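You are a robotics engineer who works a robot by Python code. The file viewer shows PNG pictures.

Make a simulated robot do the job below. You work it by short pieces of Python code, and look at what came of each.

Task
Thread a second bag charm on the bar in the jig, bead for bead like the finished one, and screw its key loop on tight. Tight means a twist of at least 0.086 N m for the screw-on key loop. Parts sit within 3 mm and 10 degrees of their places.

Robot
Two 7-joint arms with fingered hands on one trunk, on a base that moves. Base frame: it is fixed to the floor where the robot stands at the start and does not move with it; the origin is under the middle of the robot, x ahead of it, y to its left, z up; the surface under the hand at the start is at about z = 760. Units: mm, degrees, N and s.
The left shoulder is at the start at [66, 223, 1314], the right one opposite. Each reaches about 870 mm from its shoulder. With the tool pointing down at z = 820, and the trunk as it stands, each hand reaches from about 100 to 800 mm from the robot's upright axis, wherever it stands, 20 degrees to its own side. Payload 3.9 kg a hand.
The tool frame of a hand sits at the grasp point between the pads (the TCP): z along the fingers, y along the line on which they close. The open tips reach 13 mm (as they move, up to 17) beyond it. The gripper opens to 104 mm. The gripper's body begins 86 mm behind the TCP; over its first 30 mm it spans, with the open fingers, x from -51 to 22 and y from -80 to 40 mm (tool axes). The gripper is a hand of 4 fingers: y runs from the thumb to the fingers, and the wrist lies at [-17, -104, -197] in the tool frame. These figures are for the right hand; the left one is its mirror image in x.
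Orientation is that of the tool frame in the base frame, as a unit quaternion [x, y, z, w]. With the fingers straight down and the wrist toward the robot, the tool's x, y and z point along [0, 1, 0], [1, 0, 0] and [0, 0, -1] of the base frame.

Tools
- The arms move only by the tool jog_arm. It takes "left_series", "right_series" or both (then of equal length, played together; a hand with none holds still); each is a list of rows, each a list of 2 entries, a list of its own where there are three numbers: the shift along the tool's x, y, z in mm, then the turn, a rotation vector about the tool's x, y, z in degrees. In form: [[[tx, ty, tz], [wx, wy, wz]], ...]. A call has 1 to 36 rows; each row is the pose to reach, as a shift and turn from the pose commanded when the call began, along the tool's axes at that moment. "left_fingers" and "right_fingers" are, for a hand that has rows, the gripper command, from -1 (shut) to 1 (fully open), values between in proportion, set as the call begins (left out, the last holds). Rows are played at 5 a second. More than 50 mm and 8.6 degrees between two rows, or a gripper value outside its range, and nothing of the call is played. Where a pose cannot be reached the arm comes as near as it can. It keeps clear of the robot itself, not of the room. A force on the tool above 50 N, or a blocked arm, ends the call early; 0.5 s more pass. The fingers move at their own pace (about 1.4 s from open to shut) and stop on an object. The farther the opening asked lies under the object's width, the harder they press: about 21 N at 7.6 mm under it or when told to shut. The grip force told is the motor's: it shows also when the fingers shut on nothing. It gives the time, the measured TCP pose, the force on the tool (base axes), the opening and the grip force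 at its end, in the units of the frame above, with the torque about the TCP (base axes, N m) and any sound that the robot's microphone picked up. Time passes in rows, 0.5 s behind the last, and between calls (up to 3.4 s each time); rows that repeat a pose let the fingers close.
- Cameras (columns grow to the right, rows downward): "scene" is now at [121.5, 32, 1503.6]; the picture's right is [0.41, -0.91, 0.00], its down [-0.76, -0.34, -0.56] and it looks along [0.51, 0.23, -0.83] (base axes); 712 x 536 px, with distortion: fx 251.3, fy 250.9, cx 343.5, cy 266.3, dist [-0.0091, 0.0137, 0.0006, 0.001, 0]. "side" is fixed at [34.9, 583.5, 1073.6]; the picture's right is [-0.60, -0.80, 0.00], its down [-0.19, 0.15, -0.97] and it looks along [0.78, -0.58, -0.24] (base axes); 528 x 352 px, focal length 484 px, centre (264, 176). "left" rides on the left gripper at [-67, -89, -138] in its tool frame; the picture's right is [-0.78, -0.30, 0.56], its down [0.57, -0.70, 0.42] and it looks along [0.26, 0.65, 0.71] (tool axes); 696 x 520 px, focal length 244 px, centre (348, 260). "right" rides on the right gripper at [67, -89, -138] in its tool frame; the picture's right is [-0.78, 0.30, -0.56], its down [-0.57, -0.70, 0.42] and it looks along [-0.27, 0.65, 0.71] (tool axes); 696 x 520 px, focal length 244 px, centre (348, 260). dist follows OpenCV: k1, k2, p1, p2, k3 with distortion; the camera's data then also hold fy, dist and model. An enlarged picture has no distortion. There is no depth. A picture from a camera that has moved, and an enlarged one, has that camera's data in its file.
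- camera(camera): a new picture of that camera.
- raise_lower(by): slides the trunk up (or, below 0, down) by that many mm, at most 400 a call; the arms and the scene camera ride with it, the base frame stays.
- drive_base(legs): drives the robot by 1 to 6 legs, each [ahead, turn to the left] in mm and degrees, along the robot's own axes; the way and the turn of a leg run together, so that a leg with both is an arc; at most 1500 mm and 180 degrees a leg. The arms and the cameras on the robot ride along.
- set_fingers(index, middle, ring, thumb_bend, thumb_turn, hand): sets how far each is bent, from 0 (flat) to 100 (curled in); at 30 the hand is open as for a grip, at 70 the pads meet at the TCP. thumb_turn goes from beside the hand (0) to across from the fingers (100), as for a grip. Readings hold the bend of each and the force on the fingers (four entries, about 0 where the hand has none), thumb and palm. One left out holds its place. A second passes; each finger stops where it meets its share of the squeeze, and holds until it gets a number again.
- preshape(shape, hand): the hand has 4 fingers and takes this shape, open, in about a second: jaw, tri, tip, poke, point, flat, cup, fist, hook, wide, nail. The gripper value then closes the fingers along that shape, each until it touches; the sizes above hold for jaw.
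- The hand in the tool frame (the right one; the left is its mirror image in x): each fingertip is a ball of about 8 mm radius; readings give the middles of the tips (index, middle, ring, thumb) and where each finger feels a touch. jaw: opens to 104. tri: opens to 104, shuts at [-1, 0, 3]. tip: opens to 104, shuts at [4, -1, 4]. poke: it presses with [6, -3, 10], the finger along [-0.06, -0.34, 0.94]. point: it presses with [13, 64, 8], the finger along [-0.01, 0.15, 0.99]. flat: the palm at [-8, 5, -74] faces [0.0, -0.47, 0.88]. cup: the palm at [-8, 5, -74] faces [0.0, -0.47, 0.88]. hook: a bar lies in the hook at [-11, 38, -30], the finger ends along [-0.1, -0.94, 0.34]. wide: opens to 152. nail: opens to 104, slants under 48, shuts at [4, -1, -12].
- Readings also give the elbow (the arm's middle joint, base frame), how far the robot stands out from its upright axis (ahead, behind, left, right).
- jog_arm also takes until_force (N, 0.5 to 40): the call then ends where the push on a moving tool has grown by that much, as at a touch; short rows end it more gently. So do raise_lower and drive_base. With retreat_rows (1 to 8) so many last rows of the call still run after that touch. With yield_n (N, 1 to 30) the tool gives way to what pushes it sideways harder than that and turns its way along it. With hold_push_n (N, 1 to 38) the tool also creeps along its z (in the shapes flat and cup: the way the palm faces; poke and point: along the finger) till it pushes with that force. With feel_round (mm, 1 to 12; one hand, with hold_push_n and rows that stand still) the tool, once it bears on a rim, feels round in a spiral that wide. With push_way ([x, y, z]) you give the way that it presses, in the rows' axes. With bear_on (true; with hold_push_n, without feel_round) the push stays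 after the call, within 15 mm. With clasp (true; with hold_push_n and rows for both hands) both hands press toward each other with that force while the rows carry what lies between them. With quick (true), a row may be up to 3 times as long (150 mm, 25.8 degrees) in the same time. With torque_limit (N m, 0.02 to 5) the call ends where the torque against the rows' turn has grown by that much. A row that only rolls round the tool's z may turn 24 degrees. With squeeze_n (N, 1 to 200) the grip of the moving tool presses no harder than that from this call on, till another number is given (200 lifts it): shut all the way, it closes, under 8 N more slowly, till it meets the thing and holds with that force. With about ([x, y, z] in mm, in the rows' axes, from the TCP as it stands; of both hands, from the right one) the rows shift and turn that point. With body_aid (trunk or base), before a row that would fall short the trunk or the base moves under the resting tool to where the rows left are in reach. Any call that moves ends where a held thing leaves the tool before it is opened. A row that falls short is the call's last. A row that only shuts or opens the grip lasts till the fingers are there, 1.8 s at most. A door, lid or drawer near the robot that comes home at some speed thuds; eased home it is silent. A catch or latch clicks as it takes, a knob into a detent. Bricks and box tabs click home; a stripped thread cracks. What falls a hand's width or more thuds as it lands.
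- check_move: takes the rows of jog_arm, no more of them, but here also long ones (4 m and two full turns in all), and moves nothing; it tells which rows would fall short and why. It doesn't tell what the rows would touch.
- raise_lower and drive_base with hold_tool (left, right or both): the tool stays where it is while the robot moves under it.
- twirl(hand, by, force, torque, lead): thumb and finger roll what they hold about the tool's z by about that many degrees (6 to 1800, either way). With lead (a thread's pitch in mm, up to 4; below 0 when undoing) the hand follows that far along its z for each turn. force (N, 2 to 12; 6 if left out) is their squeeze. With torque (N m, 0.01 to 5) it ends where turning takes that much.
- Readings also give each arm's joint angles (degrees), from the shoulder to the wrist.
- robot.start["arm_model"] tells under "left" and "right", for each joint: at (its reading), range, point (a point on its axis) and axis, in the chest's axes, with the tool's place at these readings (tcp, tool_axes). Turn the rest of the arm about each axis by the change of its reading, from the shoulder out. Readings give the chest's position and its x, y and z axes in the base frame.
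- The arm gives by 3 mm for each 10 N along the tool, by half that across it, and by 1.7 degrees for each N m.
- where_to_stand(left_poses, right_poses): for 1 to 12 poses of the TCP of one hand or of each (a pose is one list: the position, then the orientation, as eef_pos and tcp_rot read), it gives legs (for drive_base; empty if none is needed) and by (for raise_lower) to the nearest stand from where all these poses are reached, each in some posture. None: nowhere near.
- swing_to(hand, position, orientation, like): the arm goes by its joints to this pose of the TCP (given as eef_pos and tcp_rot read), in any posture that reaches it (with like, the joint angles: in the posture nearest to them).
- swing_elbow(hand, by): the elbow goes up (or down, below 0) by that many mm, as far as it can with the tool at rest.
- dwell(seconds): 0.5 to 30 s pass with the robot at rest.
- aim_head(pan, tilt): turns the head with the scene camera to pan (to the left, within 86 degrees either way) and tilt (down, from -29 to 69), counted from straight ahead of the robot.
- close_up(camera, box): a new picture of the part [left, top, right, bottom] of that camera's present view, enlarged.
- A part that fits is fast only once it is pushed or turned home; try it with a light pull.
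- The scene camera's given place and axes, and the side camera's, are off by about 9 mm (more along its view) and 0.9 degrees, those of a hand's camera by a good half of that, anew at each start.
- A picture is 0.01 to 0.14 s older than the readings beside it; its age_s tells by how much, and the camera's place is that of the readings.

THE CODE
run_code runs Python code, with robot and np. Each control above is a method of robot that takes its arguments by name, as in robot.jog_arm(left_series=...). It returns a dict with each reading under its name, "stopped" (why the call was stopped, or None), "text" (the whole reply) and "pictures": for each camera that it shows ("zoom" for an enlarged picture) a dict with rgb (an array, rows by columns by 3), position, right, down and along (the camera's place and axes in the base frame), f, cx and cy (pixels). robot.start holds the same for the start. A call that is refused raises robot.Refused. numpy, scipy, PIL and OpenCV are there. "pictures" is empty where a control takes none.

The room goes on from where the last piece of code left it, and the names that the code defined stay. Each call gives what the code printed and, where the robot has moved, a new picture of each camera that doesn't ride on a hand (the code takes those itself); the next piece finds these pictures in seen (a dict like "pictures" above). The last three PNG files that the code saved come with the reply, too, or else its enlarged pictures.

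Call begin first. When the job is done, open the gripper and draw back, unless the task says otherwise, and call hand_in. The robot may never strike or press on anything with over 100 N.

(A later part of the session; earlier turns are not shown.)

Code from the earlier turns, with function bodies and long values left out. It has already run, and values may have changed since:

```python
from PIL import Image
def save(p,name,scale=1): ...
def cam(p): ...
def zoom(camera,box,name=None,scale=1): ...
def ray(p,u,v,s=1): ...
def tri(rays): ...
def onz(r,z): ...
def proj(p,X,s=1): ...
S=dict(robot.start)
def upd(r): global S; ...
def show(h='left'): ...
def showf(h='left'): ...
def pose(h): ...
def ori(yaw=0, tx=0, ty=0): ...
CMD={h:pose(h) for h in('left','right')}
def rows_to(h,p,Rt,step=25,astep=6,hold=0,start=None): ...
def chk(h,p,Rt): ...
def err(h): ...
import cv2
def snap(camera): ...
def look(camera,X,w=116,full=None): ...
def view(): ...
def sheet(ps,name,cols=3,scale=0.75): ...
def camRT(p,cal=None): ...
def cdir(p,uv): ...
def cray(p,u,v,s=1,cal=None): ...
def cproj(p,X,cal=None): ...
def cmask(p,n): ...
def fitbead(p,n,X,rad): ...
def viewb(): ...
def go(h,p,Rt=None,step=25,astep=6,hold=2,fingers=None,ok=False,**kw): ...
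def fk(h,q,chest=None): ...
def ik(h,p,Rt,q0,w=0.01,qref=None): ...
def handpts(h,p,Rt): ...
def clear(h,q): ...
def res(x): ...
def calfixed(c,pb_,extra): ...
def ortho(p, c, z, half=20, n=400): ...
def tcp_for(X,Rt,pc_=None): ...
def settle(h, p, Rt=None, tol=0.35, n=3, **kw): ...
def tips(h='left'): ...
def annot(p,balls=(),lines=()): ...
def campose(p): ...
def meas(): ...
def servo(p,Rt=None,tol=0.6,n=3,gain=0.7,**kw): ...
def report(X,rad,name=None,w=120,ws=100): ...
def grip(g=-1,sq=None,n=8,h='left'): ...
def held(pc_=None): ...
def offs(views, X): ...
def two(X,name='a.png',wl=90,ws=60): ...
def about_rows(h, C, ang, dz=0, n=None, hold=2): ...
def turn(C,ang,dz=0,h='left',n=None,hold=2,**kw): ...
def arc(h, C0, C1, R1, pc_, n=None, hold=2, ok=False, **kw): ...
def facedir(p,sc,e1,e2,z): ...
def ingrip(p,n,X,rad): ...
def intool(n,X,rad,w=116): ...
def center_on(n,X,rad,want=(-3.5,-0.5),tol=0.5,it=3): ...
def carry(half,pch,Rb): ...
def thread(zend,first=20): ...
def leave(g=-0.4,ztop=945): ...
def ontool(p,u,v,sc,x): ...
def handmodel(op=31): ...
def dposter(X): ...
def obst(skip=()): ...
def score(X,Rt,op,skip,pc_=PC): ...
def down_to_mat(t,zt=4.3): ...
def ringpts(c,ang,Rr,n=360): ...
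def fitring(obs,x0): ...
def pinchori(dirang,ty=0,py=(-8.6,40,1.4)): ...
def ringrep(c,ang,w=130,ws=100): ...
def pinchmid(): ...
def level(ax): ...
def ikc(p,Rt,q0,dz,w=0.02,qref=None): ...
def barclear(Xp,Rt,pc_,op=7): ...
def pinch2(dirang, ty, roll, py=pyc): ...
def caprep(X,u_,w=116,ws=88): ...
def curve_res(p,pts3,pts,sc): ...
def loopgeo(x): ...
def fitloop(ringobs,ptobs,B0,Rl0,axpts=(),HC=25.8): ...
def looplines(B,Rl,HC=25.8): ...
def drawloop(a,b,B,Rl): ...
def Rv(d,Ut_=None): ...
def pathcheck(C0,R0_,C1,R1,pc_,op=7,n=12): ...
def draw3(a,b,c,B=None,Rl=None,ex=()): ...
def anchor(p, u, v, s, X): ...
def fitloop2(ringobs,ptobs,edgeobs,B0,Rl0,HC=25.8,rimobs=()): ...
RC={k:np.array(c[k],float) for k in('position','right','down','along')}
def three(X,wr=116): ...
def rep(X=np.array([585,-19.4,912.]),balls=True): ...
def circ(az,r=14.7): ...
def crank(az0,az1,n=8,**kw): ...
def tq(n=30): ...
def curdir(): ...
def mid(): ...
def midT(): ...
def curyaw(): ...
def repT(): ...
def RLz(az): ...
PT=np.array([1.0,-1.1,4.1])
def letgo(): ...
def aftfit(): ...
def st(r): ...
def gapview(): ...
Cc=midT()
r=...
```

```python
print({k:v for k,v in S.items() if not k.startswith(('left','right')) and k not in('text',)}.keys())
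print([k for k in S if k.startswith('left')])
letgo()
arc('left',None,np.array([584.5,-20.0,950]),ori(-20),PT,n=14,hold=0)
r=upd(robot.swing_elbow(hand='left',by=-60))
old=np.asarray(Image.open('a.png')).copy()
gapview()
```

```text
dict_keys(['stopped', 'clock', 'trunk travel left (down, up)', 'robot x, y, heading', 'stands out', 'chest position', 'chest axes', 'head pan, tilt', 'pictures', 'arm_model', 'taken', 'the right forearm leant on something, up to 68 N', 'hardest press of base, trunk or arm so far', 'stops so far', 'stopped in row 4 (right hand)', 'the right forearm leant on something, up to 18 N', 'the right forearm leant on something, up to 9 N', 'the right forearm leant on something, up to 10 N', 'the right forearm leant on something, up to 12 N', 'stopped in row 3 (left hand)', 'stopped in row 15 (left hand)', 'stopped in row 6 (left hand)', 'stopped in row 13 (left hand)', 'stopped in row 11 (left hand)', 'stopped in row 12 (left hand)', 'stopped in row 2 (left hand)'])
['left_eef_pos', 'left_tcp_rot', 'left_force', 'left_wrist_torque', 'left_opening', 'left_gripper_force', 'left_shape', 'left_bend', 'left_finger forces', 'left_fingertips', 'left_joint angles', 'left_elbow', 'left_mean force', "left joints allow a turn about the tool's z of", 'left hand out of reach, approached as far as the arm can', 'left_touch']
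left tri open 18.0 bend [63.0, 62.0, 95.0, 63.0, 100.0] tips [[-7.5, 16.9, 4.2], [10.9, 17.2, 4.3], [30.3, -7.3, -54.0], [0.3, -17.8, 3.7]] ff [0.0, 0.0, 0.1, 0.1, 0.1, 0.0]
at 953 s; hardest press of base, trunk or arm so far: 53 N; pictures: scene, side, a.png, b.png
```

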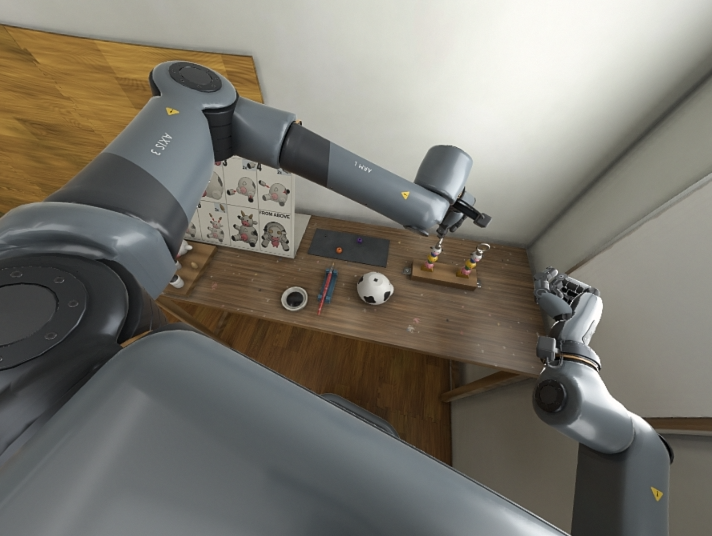

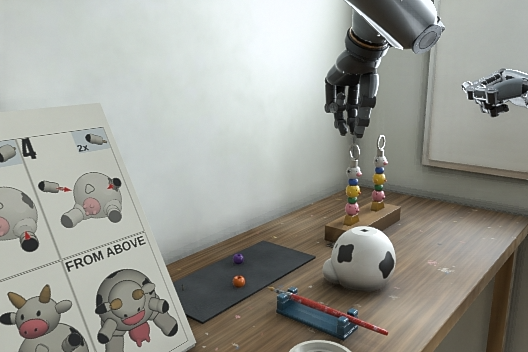

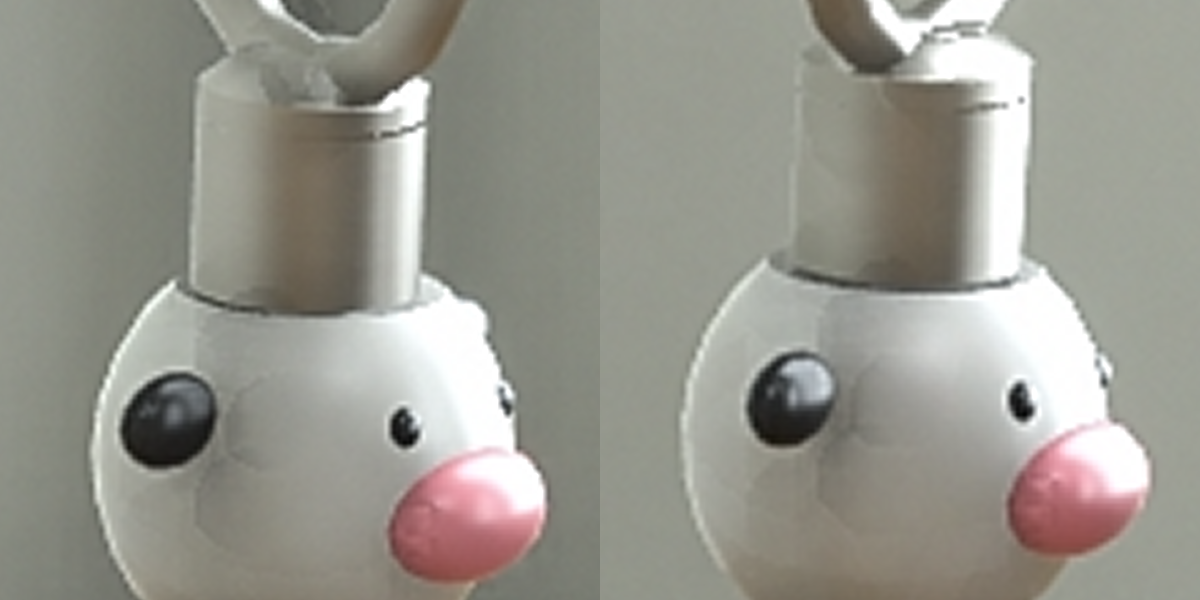

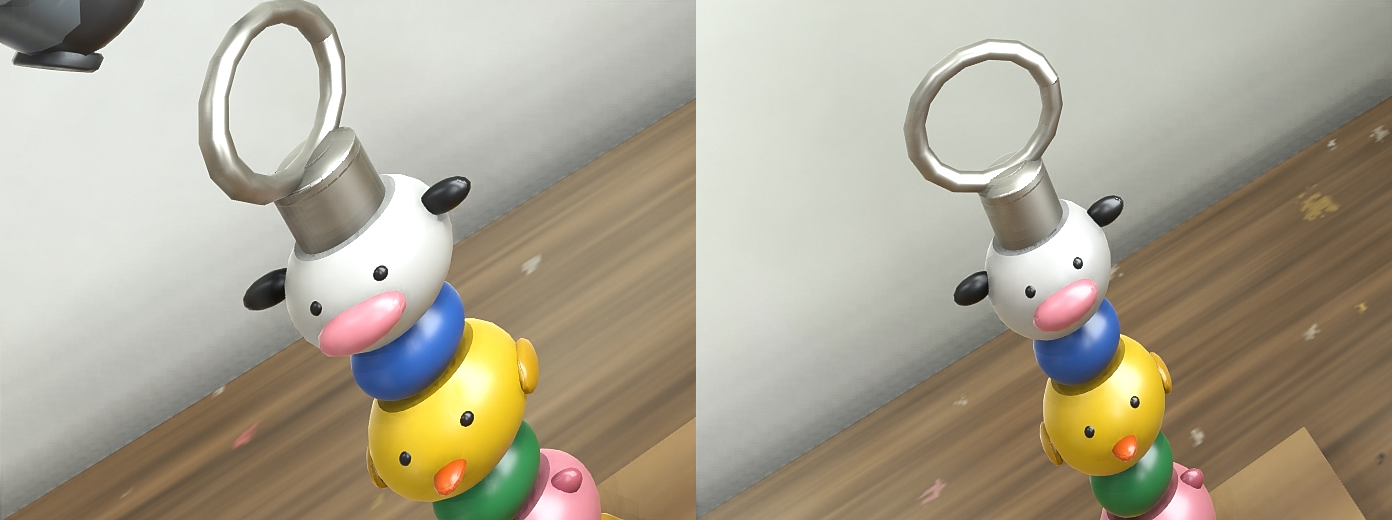

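```python
def st(r):
    extra={k:v for k,v in r.items() if not k.startswith(('left','right','stopped')) and k not in('text','pictures','clock','trunk travel left (down, up)','robot x, y, heading','stands out','chest position','chest axes','head pan, tilt','hardest press of base, trunk or arm so far','stops so far','taken')}
    print('yaw %.1f'%curyaw(),'ff',S['left_finger forces'][:5],'touch',r.get('left_touch'),'F',r.get('left_mean force'),'T',S['left_wrist_torque'],'stop',r['stopped'],extra or '')
arc('left',None,np.array([585.0,-21.1,950]),ori(70),PT,n=14,hold=1); print(S['left_joint angles'],S['left_elbow'])
arc('left',None,np.array([585.0,-21.1,925.5]),ori(70),PT,n=8,hold=3,until_force=1.5); show(); showf()
r=grip(-1,7,12); st(r)
r=go('left',CMD['left'][0]+[0,0,-0.6],step=0.6,hold=4); st(r)
Cc=midT()
for k in range(6):
    r=turn(Cc,-8,dz=-0.06,n=5,hold=3,torque_limit=0.03); st(r)
    ff=S['left_finger forces']
    if r['stopped'] or min(ff[0],ff[4])<1.5 or ff[0]-ff[1]>3.0: break
tq(20)
showf(); print(S['left_joint angles'])
a,b,c=repT()
```

```text
[89.4, 18.7, -88.3, 80.2, 73.3, -106.4, 147.7] [381.9, 197.2, 1222.1]
left pos [586.5, -20.4, 931.4] q [0.176, 0.984, 0.0, -0.002] F [0.7, -1.0, -0.2] T [-0.01, 0.0, 0.0] open 18.0 gf 0.1 stopped None
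left tri open 18.0 bend [63.0, 62.0, 95.0, 62.0, 100.0] tips [[-7.5, 16.9, 4.2], [10.9, 17.2, 4.3], [30.3, -7.3, -54.0], [0.3, -17.8, 3.7]] ff [0.0, 0.0, 0.0, 0.1, 0.0, 0.0]
yaw 70.0 ff [3.7, 2.2, 0.0, 0.1, 5.7] touch [[-8.3, 2.1, 5.8], [10.4, 0.1, 5.9], None, [1.0, -2.4, 2.5]] F [-0.05, 0.01, 0.63] T [0.03, -0.05, 0.0] stop None 
yaw 70.0 ff [4.0, 2.6, 0.0, 0.0, 6.2] touch [[-7.5, 2.2, 6.4], [10.1, 0.0, 5.8], None, [0.5, -2.6, 3.3]] F [0.31, 0.05, 2.32] T [0.04, -0.03, 0.03] stop None 
yaw 62.0 ff [4.2, 3.2, 0.0, 0.0, 7.1] touch [[-6.9, 1.2, 6.4], [9.7, -0.5, 5.2], None, [1.8, -2.5, 3.5]] F [0.21, -0.41, 3.13] T [0.02, -0.02, 0.0] stop None 
yaw 54.0 ff [4.4, 2.4, 0.0, 0.0, 6.4] touch [[-6.9, 1.0, 5.3], [10.4, -1.7, 5.7], None, [0.8, -4.3, 1.8]] F [-0.01, -0.3, 2.98] T [-0.03, -0.01, 0.02] stop None 
yaw 46.0 ff [4.7, 2.7, 0.0, 0.1, 6.6] touch [[-7.4, 0.5, 5.2], [10.4, -0.6, 4.8], None, [0.8, -4.4, 2.1]] F [0.35, -0.2, 3.84] T [0.03, -0.01, -0.01] stop None 
yaw 38.0 ff [4.5, 2.6, 0.0, 0.1, 6.5] touch [[-6.7, 1.4, 4.8], [10.1, -1.1, 6.0], None, [0.8, -3.8, 2.5]] F [-0.13, -0.72, 3.11] T [0.0, -0.01, 0.02] stop None 
yaw 30.0 ff [4.0, 2.3, 0.0, 0.1, 6.1] touch [[-6.5, 1.3, 4.5], [10.1, -1.5, 5.0], None, [0.4, -4.5, 3.0]] F [0.36, -0.31, 2.76] T [0.01, -0.03, 0.01] stop None 
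yaw 22.0 ff [4.4, 2.5, 0.1, 0.0, 6.5] touch [[-6.9, 0.7, 5.3], [10.4, 0.4, 5.6], None, [0.6, -2.7, 2.4]] F [0.53, 0.02, 1.69] T [0.0, 0.0, 0.05] stop None 
torque [0.002, -0.015, 0.0075] +- [0.0045, 0.0056, 0.0047] force [ 0.27 -0.2   1.45] ff [4.22 2.42 0.02 0.03 6.26 0.02] clock 983.9
left tri open 0.9 bend [70.0, 70.0, 100.0, 68.0, 100.0] tips [[-7.3, 7.7, 3.8], [10.7, 6.0, 3.3], [29.8, -4.1, -63.9], [-0.2, -9.9, 2.5]] ff [4.2, 2.2, 0.0, 0.1, 6.0, 0.0]
[88.9, 33.7, -97.6, 101.8, 53.2, -80.1, 118.0]
tips [594.   -23.59 927.44] [585.65  -7.56 928.03] [575.03 -23.64 928.81] centre [582.72 -19.21 927.2 ] yaw 22.0 rshift [ 0.9 -1.3  1.2]
at 984 s; hardest press of base, trunk or arm so far: 53 N; pictures: scene, side, a.png, b.png, c.png
```

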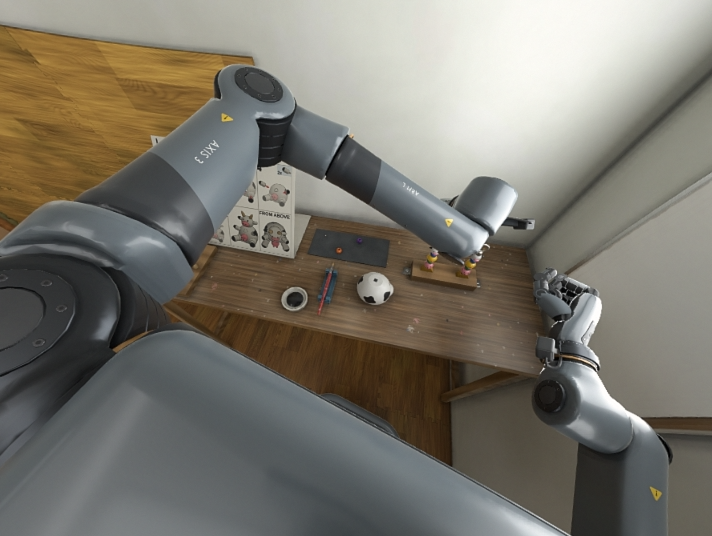

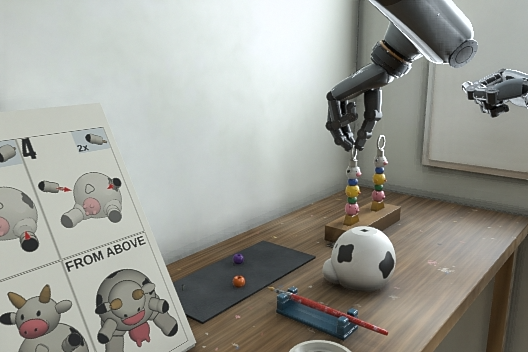

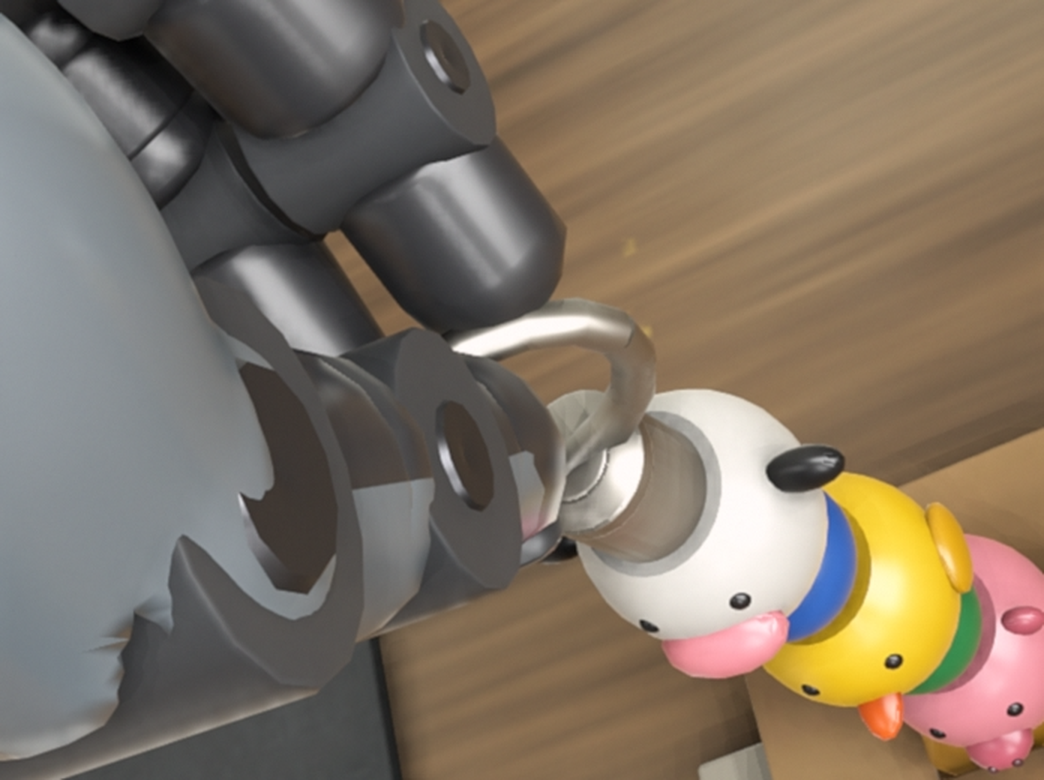

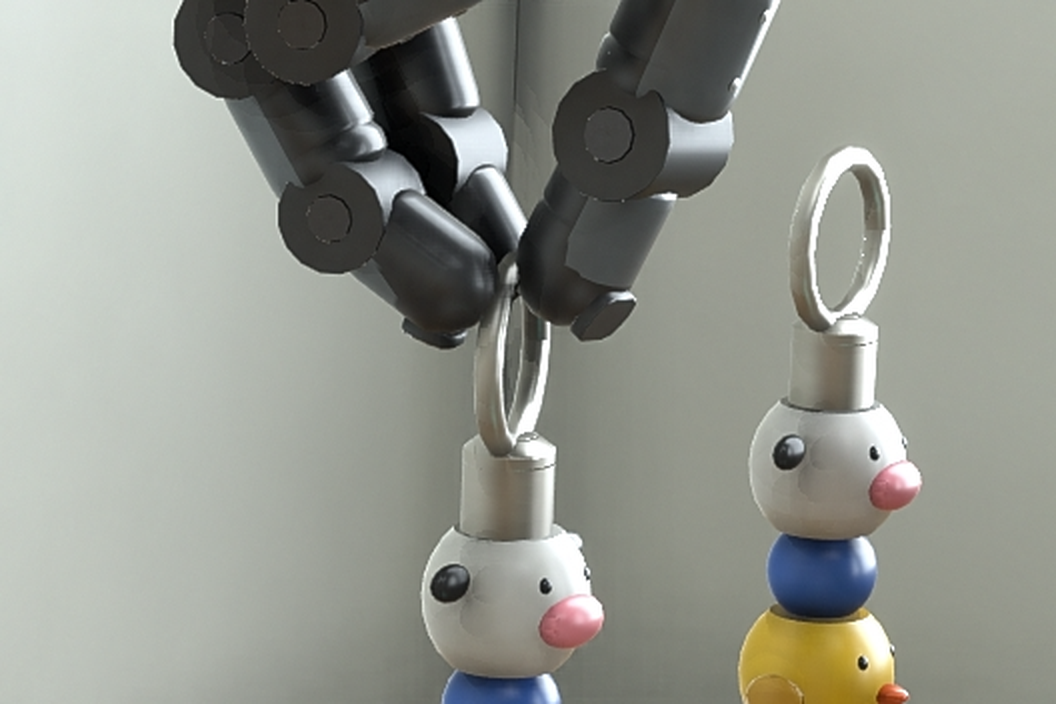

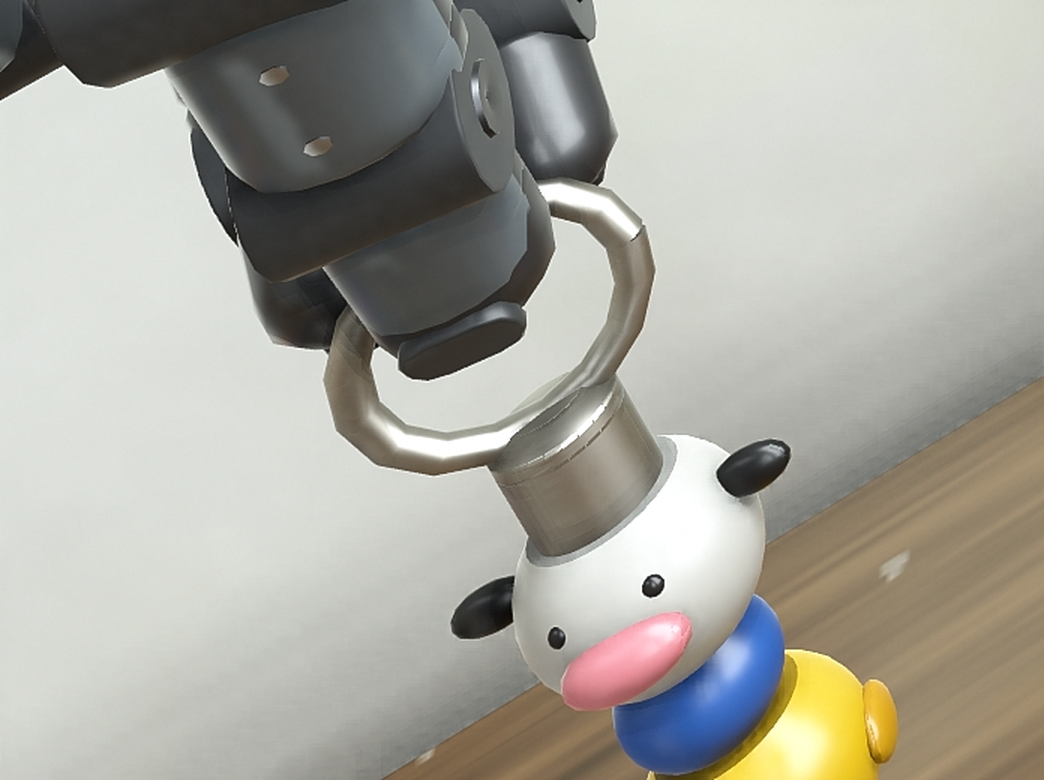

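```python
for k in range(7):
    r=turn(Cc,-8,dz=-0.03,n=5,hold=3,torque_limit=0.03); st(r)
    ff=S['left_finger forces']
    if r['stopped'] or min(ff[0],ff[4])<1.5 or ff[0]-ff[1]>3.0: break
tq(20)
showf(); print(S['left_joint angles'])
a,b,c=repT()
```

```text
yaw 14.0 ff [4.6, 2.2, 0.1, 0.0, 6.6] touch [[-6.7, 1.3, 4.8], [10.2, -0.4, 5.3], None, [0.2, -2.6, 2.9]] F [0.03, -0.42, 2.57] T [0.01, -0.01, 0.01] stop None 
yaw 6.0 ff [4.7, 1.7, 0.1, 0.0, 5.9] touch [[-6.9, 0.4, 5.4], [10.1, -0.7, 4.8], None, [0.2, -3.0, 2.2]] F [-0.18, -0.68, 2.83] T [-0.03, 0.01, 0.0] stop None 
yaw -2.0 ff [4.6, 2.1, 0.0, 0.0, 6.3] touch [[-8.6, 0.2, 5.2], [9.8, -1.3, 4.6], None, [2.6, -4.2, 1.8]] F [0.24, -0.41, 2.81] T [-0.03, -0.02, 0.03] stop None 
yaw -10.0 ff [4.6, 2.2, 0.0, 0.0, 6.2] touch [[-8.4, 1.4, 4.4], [9.8, -0.9, 4.1], None, [1.0, -3.5, 2.1]] F [-0.37, -0.63, 3.0] T [0.02, -0.04, 0.02] stop None 
yaw -18.0 ff [4.6, 2.2, 0.0, 0.1, 6.2] touch [[-7.4, 0.5, 4.0], [9.9, -1.0, 5.0], None, [1.2, -4.5, 2.0]] F [0.04, -0.96, 2.39] T [-0.03, -0.02, 0.04] stop None 
yaw -26.0 ff [4.5, 2.0, 0.0, 0.0, 6.0] touch [[-6.9, 0.0, 5.3], [10.1, -0.8, 4.6], None, [1.1, -2.6, 1.5]] F [0.16, -0.66, 1.96] T [-0.04, 0.0, 0.03] stop None 
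yaw -34.0 ff [4.8, 2.2, 0.0, 0.0, 6.1] touch [[-7.1, 2.0, 4.5], [9.9, -1.1, 4.1], None, [0.6, -3.2, 2.2]] F [0.56, -0.57, 2.46] T [0.0, -0.06, -0.01] stop None 
torque [-0.013, -0.019, 0.014] +- [0.0041, 0.0044, 0.0039] force [-0.06 -0.49  2.4 ] ff [4.4  2.42 0.04 0.03 6.15 0.05] clock 1006.0
left tri open 1.3 bend [70.0, 71.0, 100.0, 68.0, 100.0] tips [[-7.7, 7.3, 2.9], [11.2, 4.7, 4.0], [29.8, -4.1, -63.9], [0.0, -9.3, 2.5]] ff [4.4, 2.5, 0.0, 0.0, 6.2, 0.0]
[90.7, 47.9, -104.3, 107.3, 50.0, -37.6, 69.4]
tips [587.07 -31.54 928.4 ] [595.45 -14.4  927.33] [577.58 -15.89 928.78] centre [584.95 -19.63 927.2 ] yaw -34.0 rshift [ 0.8 -1.3  1.3]
at 1006 s; hardest press of base, trunk or arm so far: 53 N; pictures: scene, side, a.png, b.png, c.png
```

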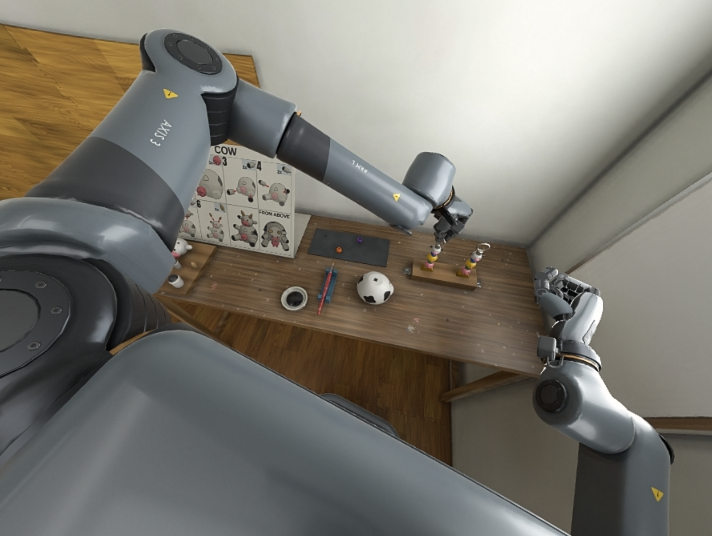

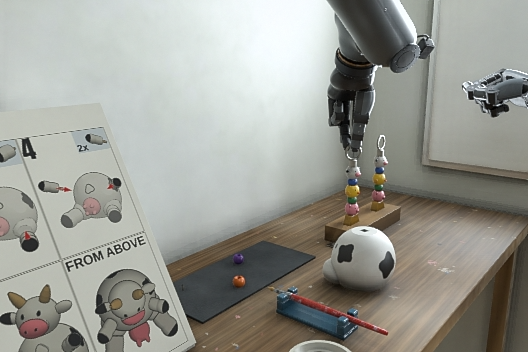

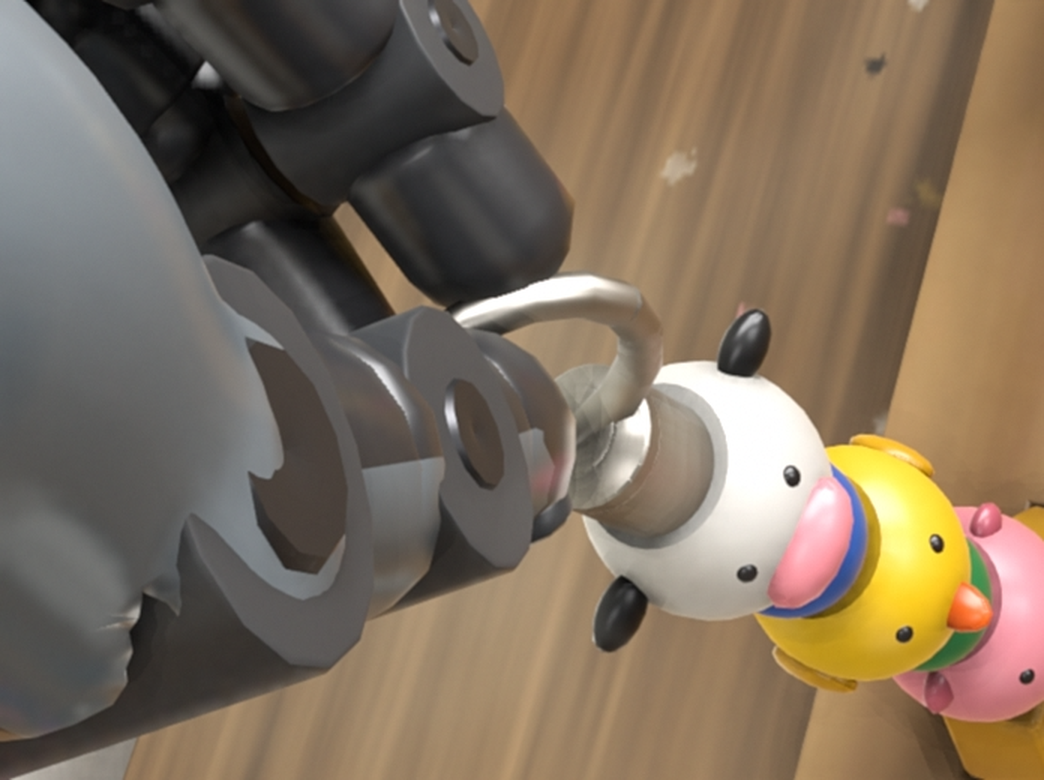

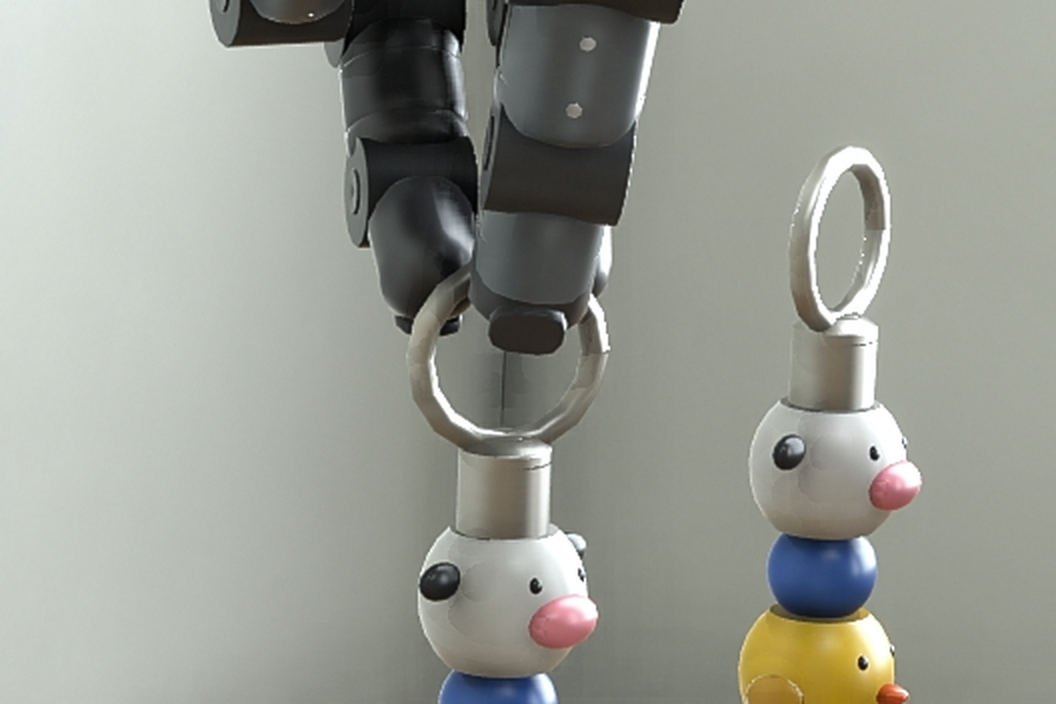

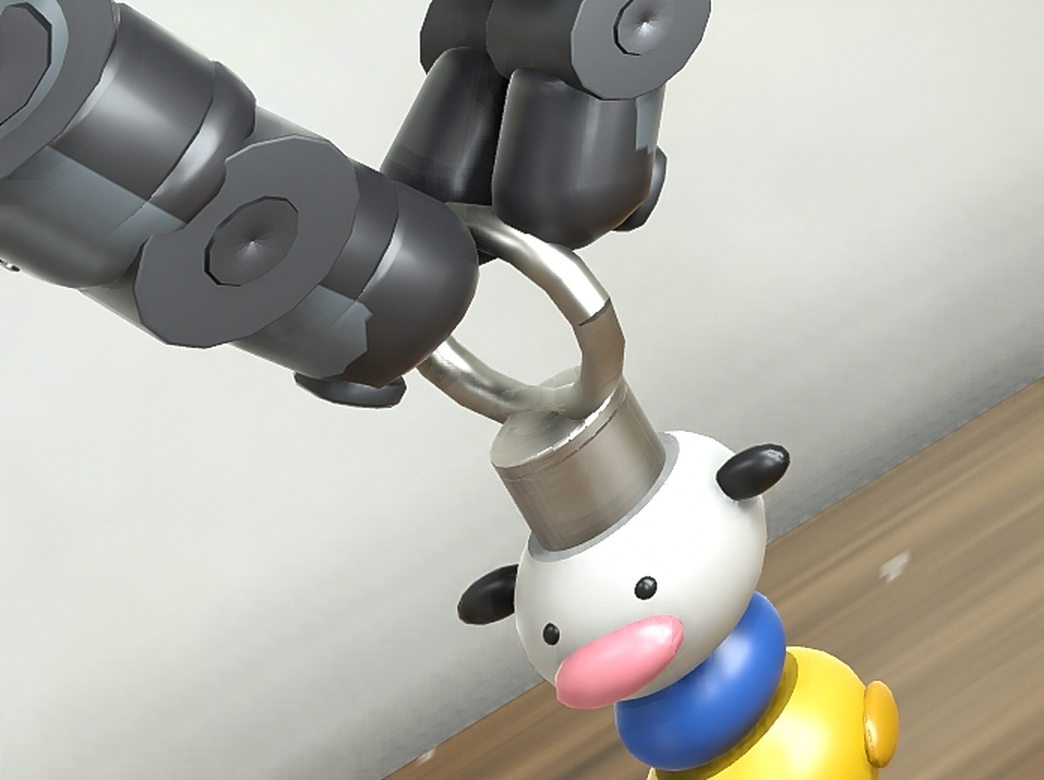

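```python
from scipy import ndimage as ndi
EZ={'cow':885,'chick':851.5,'pig':817.5}
def faces(X0=(585,-19.4),show_=False,guess=190,cam='right'):
    out={}; ims=[]; full=snap(cam)
    for nm,z in EZ.items():
        X=np.array([X0[0],X0[1],z-3.]); p=look(cam,X,116,full)
        if cam=='right':
            o,M=camRT(p); p['position']=RC['position']
            for k in('right','down','along'): p[k]=RC[k]
        im=np.asarray(p['rgb']).astype(float); dark=ndi.binary_fill_holes(ndi.binary_closing(im.max(2)<95,iterations=1)); lab,n=ndi.label(dark); cand=[]
        for i,s in enumerate(ndi.find_objects(lab)):
            m=lab[s]==i+1; A=m.sum(); h,w=m.shape
            if 45<A<260 and max(h,w)<22 and max(h,w)/min(h,w)<1.9:
                v,u=ndi.center_of_mass(m); u+=s[1].start; v+=s[0].start; W=onz(cray(p,u,v,1),z); rr=np.linalg.norm(W[:2]-X0)
                if 6<rr<16: cand.append((W,u,v))
        best=None
        for i in range(len(cand)):
            for j in range(i):
                d=cand[i][0]-cand[j][0]; L=np.linalg.norm(d)
                if 7<L<12.5:
                    an=(np.degrees(np.arctan2(d[1],d[0]))+90)%180; an=an+180 if abs(an+180-guess)<abs(an-guess) else an
                    if best is None or abs(L-9.8)<best[0]: best=(abs(L-9.8),an,L,cand[i],cand[j])
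        out[nm]=None if best is None else (round(best[1],1),round(best[2],1))
        I=np.ascontiguousarray(im.astype(np.uint8))
        if best:
            for W,u,v in best[3:]: cv2.circle(I,(int(u),int(v)),12,(255,0,0),1)
        ims.append(I)
    if show_: sheet(ims,'a.png',3,0.7)
    return out
print('ours',faces(show_=True)); os_=Image.open('a.png').copy(); os_.save('b.png')
print('model',faces((608,-117),show_=True))
```

```text
ours {'cow': (np.float64(182.9), np.float64(9.6)), 'chick': (np.float64(187.8), np.float64(9.6)), 'pig': (np.float64(191.3), np.float64(9.7))}
model {'cow': (np.float64(193.2), np.float64(9.7)), 'chick': (np.float64(193.3), np.float64(9.7)), 'pig': (np.float64(193.3), np.float64(9.7))}
at 1006 s; hardest press of base, trunk or arm so far: 53 N; pictures: b.png, a.png
```

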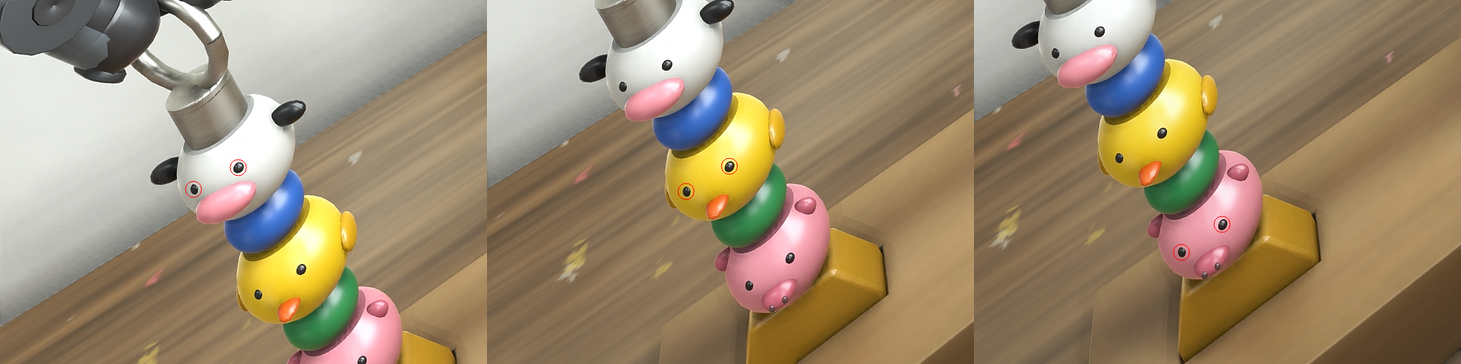

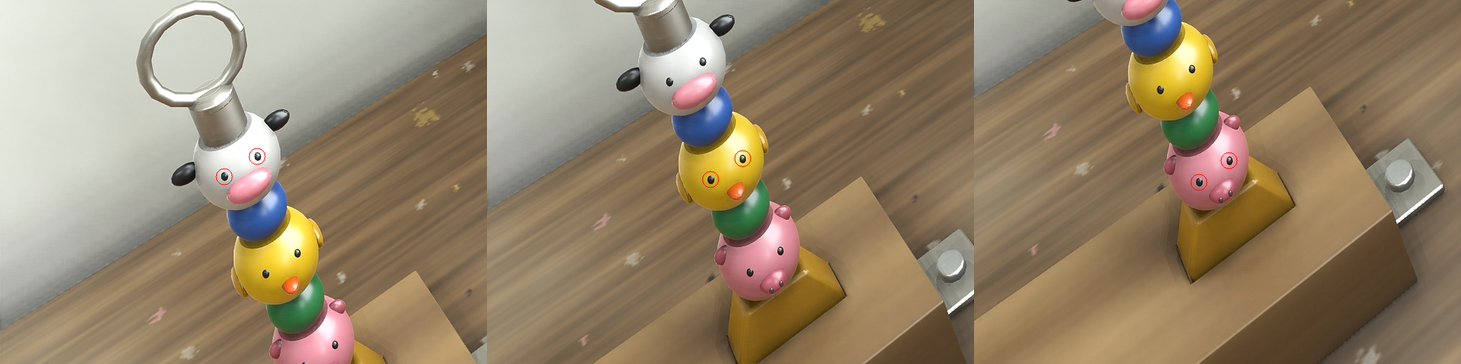

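```python
def fs(g=180): 
    f=faces(guess=g); return {k:(None if v is None else float(v[0])) for k,v in f.items()}
for k in range(6):
    r=turn(Cc,-5,dz=0,n=4,hold=3,torque_limit=0.03); st(r); f=fs(); print('   ',f)
    ff=S['left_finger forces']
    if r['stopped'] or min(ff[0],ff[4])<1.5 or ff[0]-ff[1]>3.6: break
tq(24)
showf(); print(S['left_joint angles'])
a,b,c=repT()
```

```text
yaw -39.0 ff [4.8, 2.3, 0.0, 0.0, 6.4] touch [[-8.1, 1.1, 5.5], [10.4, -1.0, 4.8], None, [0.7, -4.4, 1.9]] F [-0.02, -0.5, 3.36] T [0.01, -0.05, 0.01] stop None 
    {'cow': 182.2, 'chick': 187.3, 'pig': 190.9}
yaw -44.0 ff [4.6, 2.2, 0.0, 0.1, 6.2] touch [[-6.8, 0.6, 5.5], [9.8, -1.5, 5.2], None, [1.0, -3.3, 1.6]] F [-0.11, -0.79, 2.38] T [0.0, 0.0, -0.01] stop None 
    {'cow': 181.3, 'chick': 186.2, 'pig': 190.9}
yaw -49.0 ff [4.4, 1.6, 0.0, 0.0, 5.6] touch [[-7.3, 2.3, 4.8], [9.3, -1.3, 5.7], None, [0.9, -4.0, 2.9]] F [-0.08, -0.23, 1.27] T [-0.05, 0.01, 0.01] stop None 
    {'cow': 180.6, 'chick': 185.8, 'pig': 191.1}
yaw -54.0 ff [4.8, 2.3, 0.1, 0.0, 6.1] touch [[-7.8, 2.0, 5.3], [9.6, -0.7, 5.3], None, [0.6, -3.9, 2.1]] F [0.01, -0.56, 2.83] T [-0.03, 0.01, 0.03] stop None 
    {'cow': 180.0, 'chick': 185.2, 'pig': 191.0}
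yaw -59.0 ff [4.3, 2.6, 0.0, 0.1, 6.2] touch [[-7.0, 2.2, 4.6], [10.1, -0.9, 5.3], None, [1.9, -4.6, 2.0]] F [0.07, -0.57, 2.04] T [-0.03, 0.02, 0.0] stop None 
    {'cow': 179.5, 'chick': 184.6, 'pig': 190.9}
yaw -64.0 ff [4.4, 2.2, 0.0, 0.1, 6.1] touch [[-7.2, 2.7, 5.4], [9.0, -1.0, 4.9], None, [0.2, -4.0, 2.8]] F [0.11, -0.74, 1.92] T [-0.03, 0.0, 0.02] stop None 
    {'cow': 178.6, 'chick': 183.8, 'pig': 190.8}
torque [-0.0162, -0.0029, 0.0121] +- [0.0029, 0.0031, 0.0049] force [-0.17 -0.7   2.6 ] ff [4.56 2.46 0.03 0.02 6.21 0.05] clock 1027.3
left tri open 0.0 bend [70.0, 71.0, 100.0, 69.0, 100.0] tips [[-6.9, 7.0, 3.7], [11.2, 4.7, 4.0], [29.8, -4.1, -63.9], [1.2, -9.7, 2.7]] ff [4.6, 2.3, 0.0, 0.0, 6.1, 0.0]
[97.0, 46.5, -106.8, 100.8, 94.6, -23.0, 8.2]
tips [579.42 -29.65 926.88] [594.65 -19.6  926.61] [579.32 -11.09 927.92] centre [582.93 -18.89 926.51] yaw -64.0 rshift [ 0.7 -1.3  1.3]
at 1027 s; hardest press of base, trunk or arm so far: 53 N; pictures: scene, side, a.png, b.png, c.png
```

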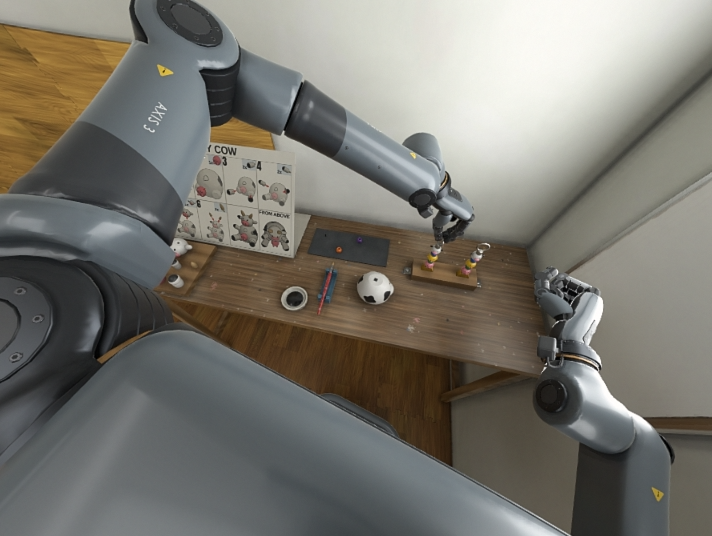

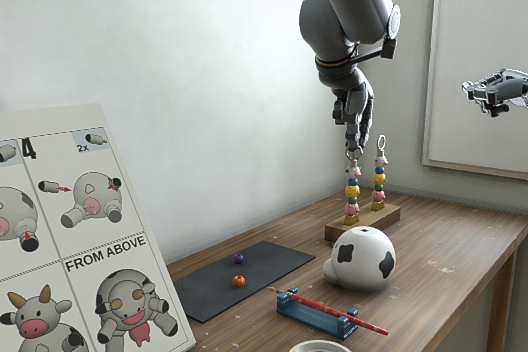

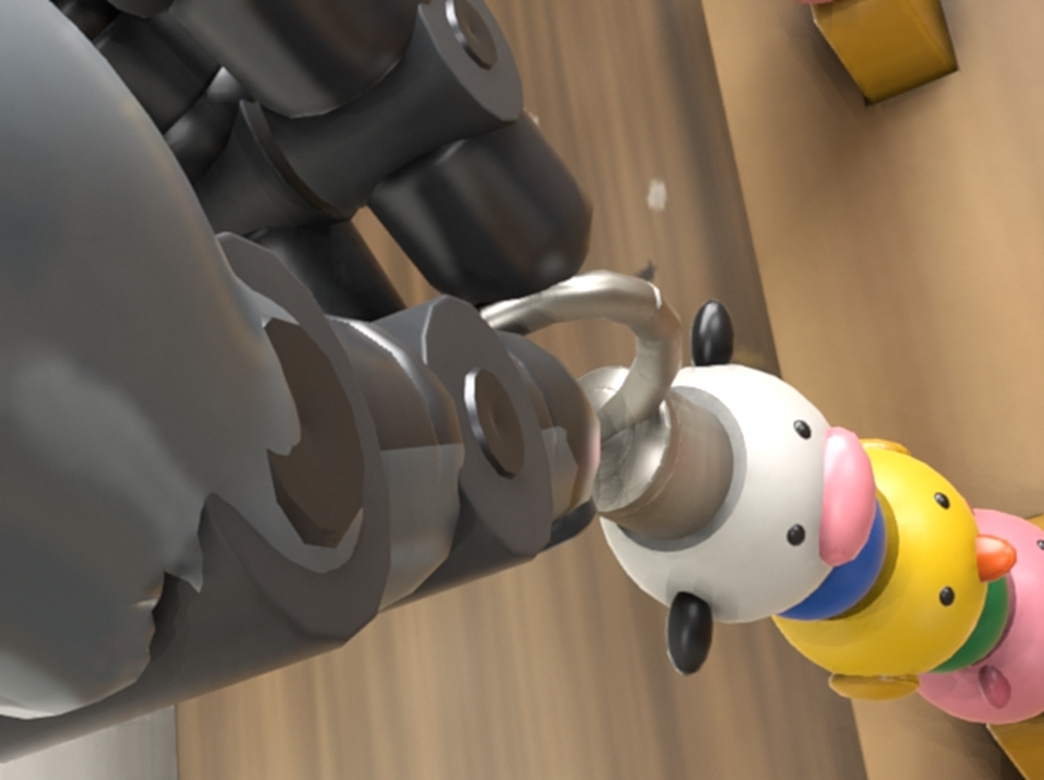

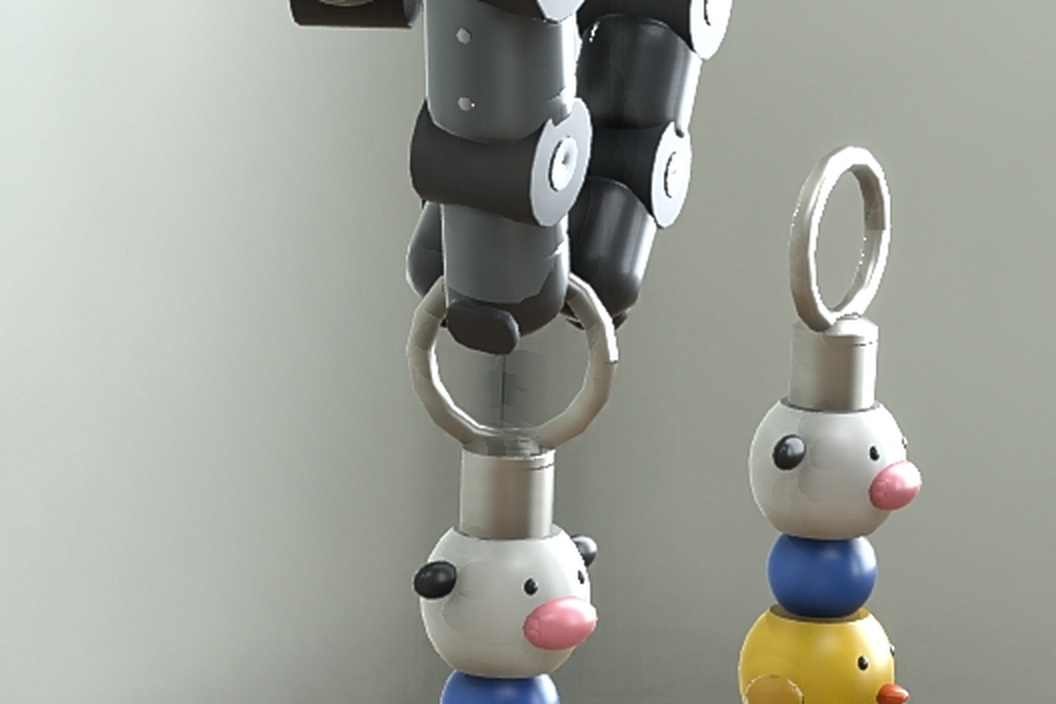

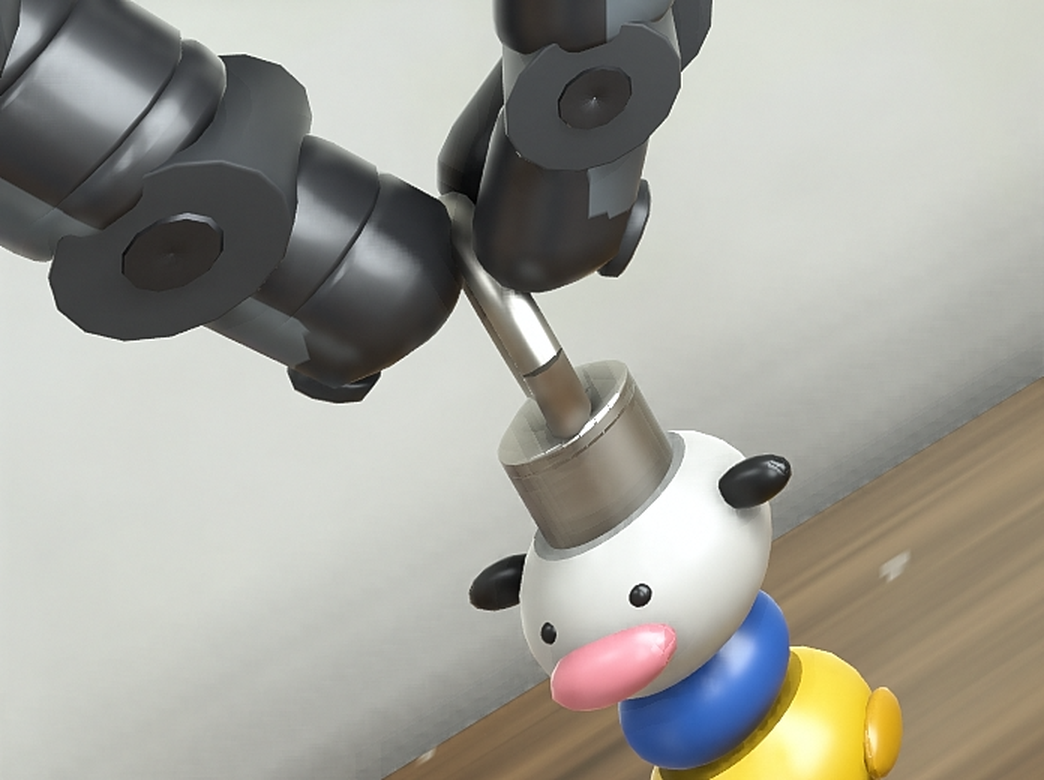

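```python
for k in range(8):
    if curyaw()<-108: break
    r=turn(Cc,-5.75,dz=0,n=4,hold=3,torque_limit=0.03); st(r); f=fs(170); print('   ',f)
    ff=S['left_finger forces']
    if r['stopped'] or min(ff[0],ff[4])<1.5 or ff[0]-ff[1]>3.6: break
tq(24)
showf(); print(S['left_joint angles'])
a,b,c=repT()
```

```text
yaw -69.8 ff [5.1, 2.0, 0.0, 0.1, 6.2] touch [[-8.7, 2.2, 6.2], [10.2, -0.8, 5.1], None, [1.1, -2.6, 2.7]] F [-0.04, -0.14, 2.59] T [-0.03, -0.02, 0.0] stop None 
    {'cow': 176.1, 'chick': 181.4, 'pig': 190.9}
yaw -75.5 ff [5.4, 2.5, 0.0, 0.0, 6.8] touch [[-6.9, 1.8, 6.0], [9.7, -0.5, 4.9], None, [1.6, -2.9, 2.7]] F [-0.35, -0.24, 2.92] T [-0.04, 0.0, 0.04] stop None 
    {'cow': 174.8, 'chick': 180.4, 'pig': 190.6}
yaw -81.3 ff [5.4, 2.5, 0.0, 0.0, 6.8] touch [[-7.6, 1.9, 5.9], [10.1, -0.5, 4.9], None, [0.1, -2.2, 3.1]] F [-0.13, -1.02, 2.84] T [-0.01, -0.01, 0.02] stop None 
    {'cow': 174.3, 'chick': 180.0, 'pig': 190.8}
yaw -87.0 ff [5.3, 2.6, 0.0, 0.0, 6.8] touch [[-6.7, 2.6, 6.2], [9.9, 0.3, 5.3], None, [1.3, -2.6, 2.3]] F [0.01, -0.54, 2.89] T [-0.04, 0.01, 0.03] stop None 
    {'cow': 173.4, 'chick': 178.9, 'pig': 190.9}
yaw -92.8 ff [5.7, 2.1, 0.0, 0.1, 6.6] touch [[-7.7, 2.2, 6.3], [10.0, 0.5, 5.2], None, [1.2, -3.4, 2.8]] F [-0.07, -0.59, 2.74] T [-0.01, 0.02, 0.01] stop None 
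    {'cow': 172.3, 'chick': 177.8, 'pig': 190.9}
yaw -98.5 ff [5.2, 2.2, 0.0, 0.0, 6.3] touch [[-8.8, 2.5, 4.6], [10.7, 0.0, 5.3], None, [0.9, -2.9, 1.5]] F [-0.5, -0.77, 2.82] T [-0.01, 0.02, 0.02] stop None 
    {'cow': 170.9, 'chick': 176.8, 'pig': 190.8}
yaw -104.3 ff [5.2, 2.1, 0.0, 0.0, 6.4] touch [[-7.5, 1.9, 4.7], [9.8, -2.0, 4.4], None, [1.5, -3.6, 2.2]] F [0.02, -0.54, 2.45] T [-0.01, -0.02, 0.05] stop None 
    {'cow': 170.0, 'chick': 175.6, 'pig': 190.8}
yaw -110.0 ff [5.2, 2.1, 0.0, 0.1, 6.4] touch [[-8.4, 2.0, 4.9], [10.3, -0.9, 4.6], None, [1.3, -3.0, 1.4]] F [0.0, -0.52, 2.25] T [-0.02, 0.05, 0.03] stop None 
    {'cow': 169.1, 'chick': 174.7, 'pig': 190.9}
torque [-0.0163, 0.005, 0.0196] +- [0.0039, 0.0051, 0.0047] force [-0.27 -0.65  2.68] ff [4.73 2.26 0.03 0.02 5.99 0.02] clock 1051.5
left tri open 0.0 bend [70.0, 71.0, 100.0, 69.0, 100.0] tips [[-6.9, 7.0, 3.7], [10.7, 5.2, 3.8], [29.8, -4.1, -63.9], [0.0, -10.2, 3.7]] ff [4.8, 1.9, 0.0, 0.1, 5.9, 0.0]
[82.2, 35.5, -80.2, 72.9, 125.5, -63.2, -67.6]
tips [571.84 -23.06 927.61] [589.02 -27.3  927.47] [584.14  -9.19 927.55] centre [582.01 -18.1  927.17] yaw -110.0 rshift [ 0.7 -1.3  1.3]
at 1052 s; hardest press of base, trunk or arm so far: 53 N; pictures: scene, side, a.png, b.png, c.png
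```

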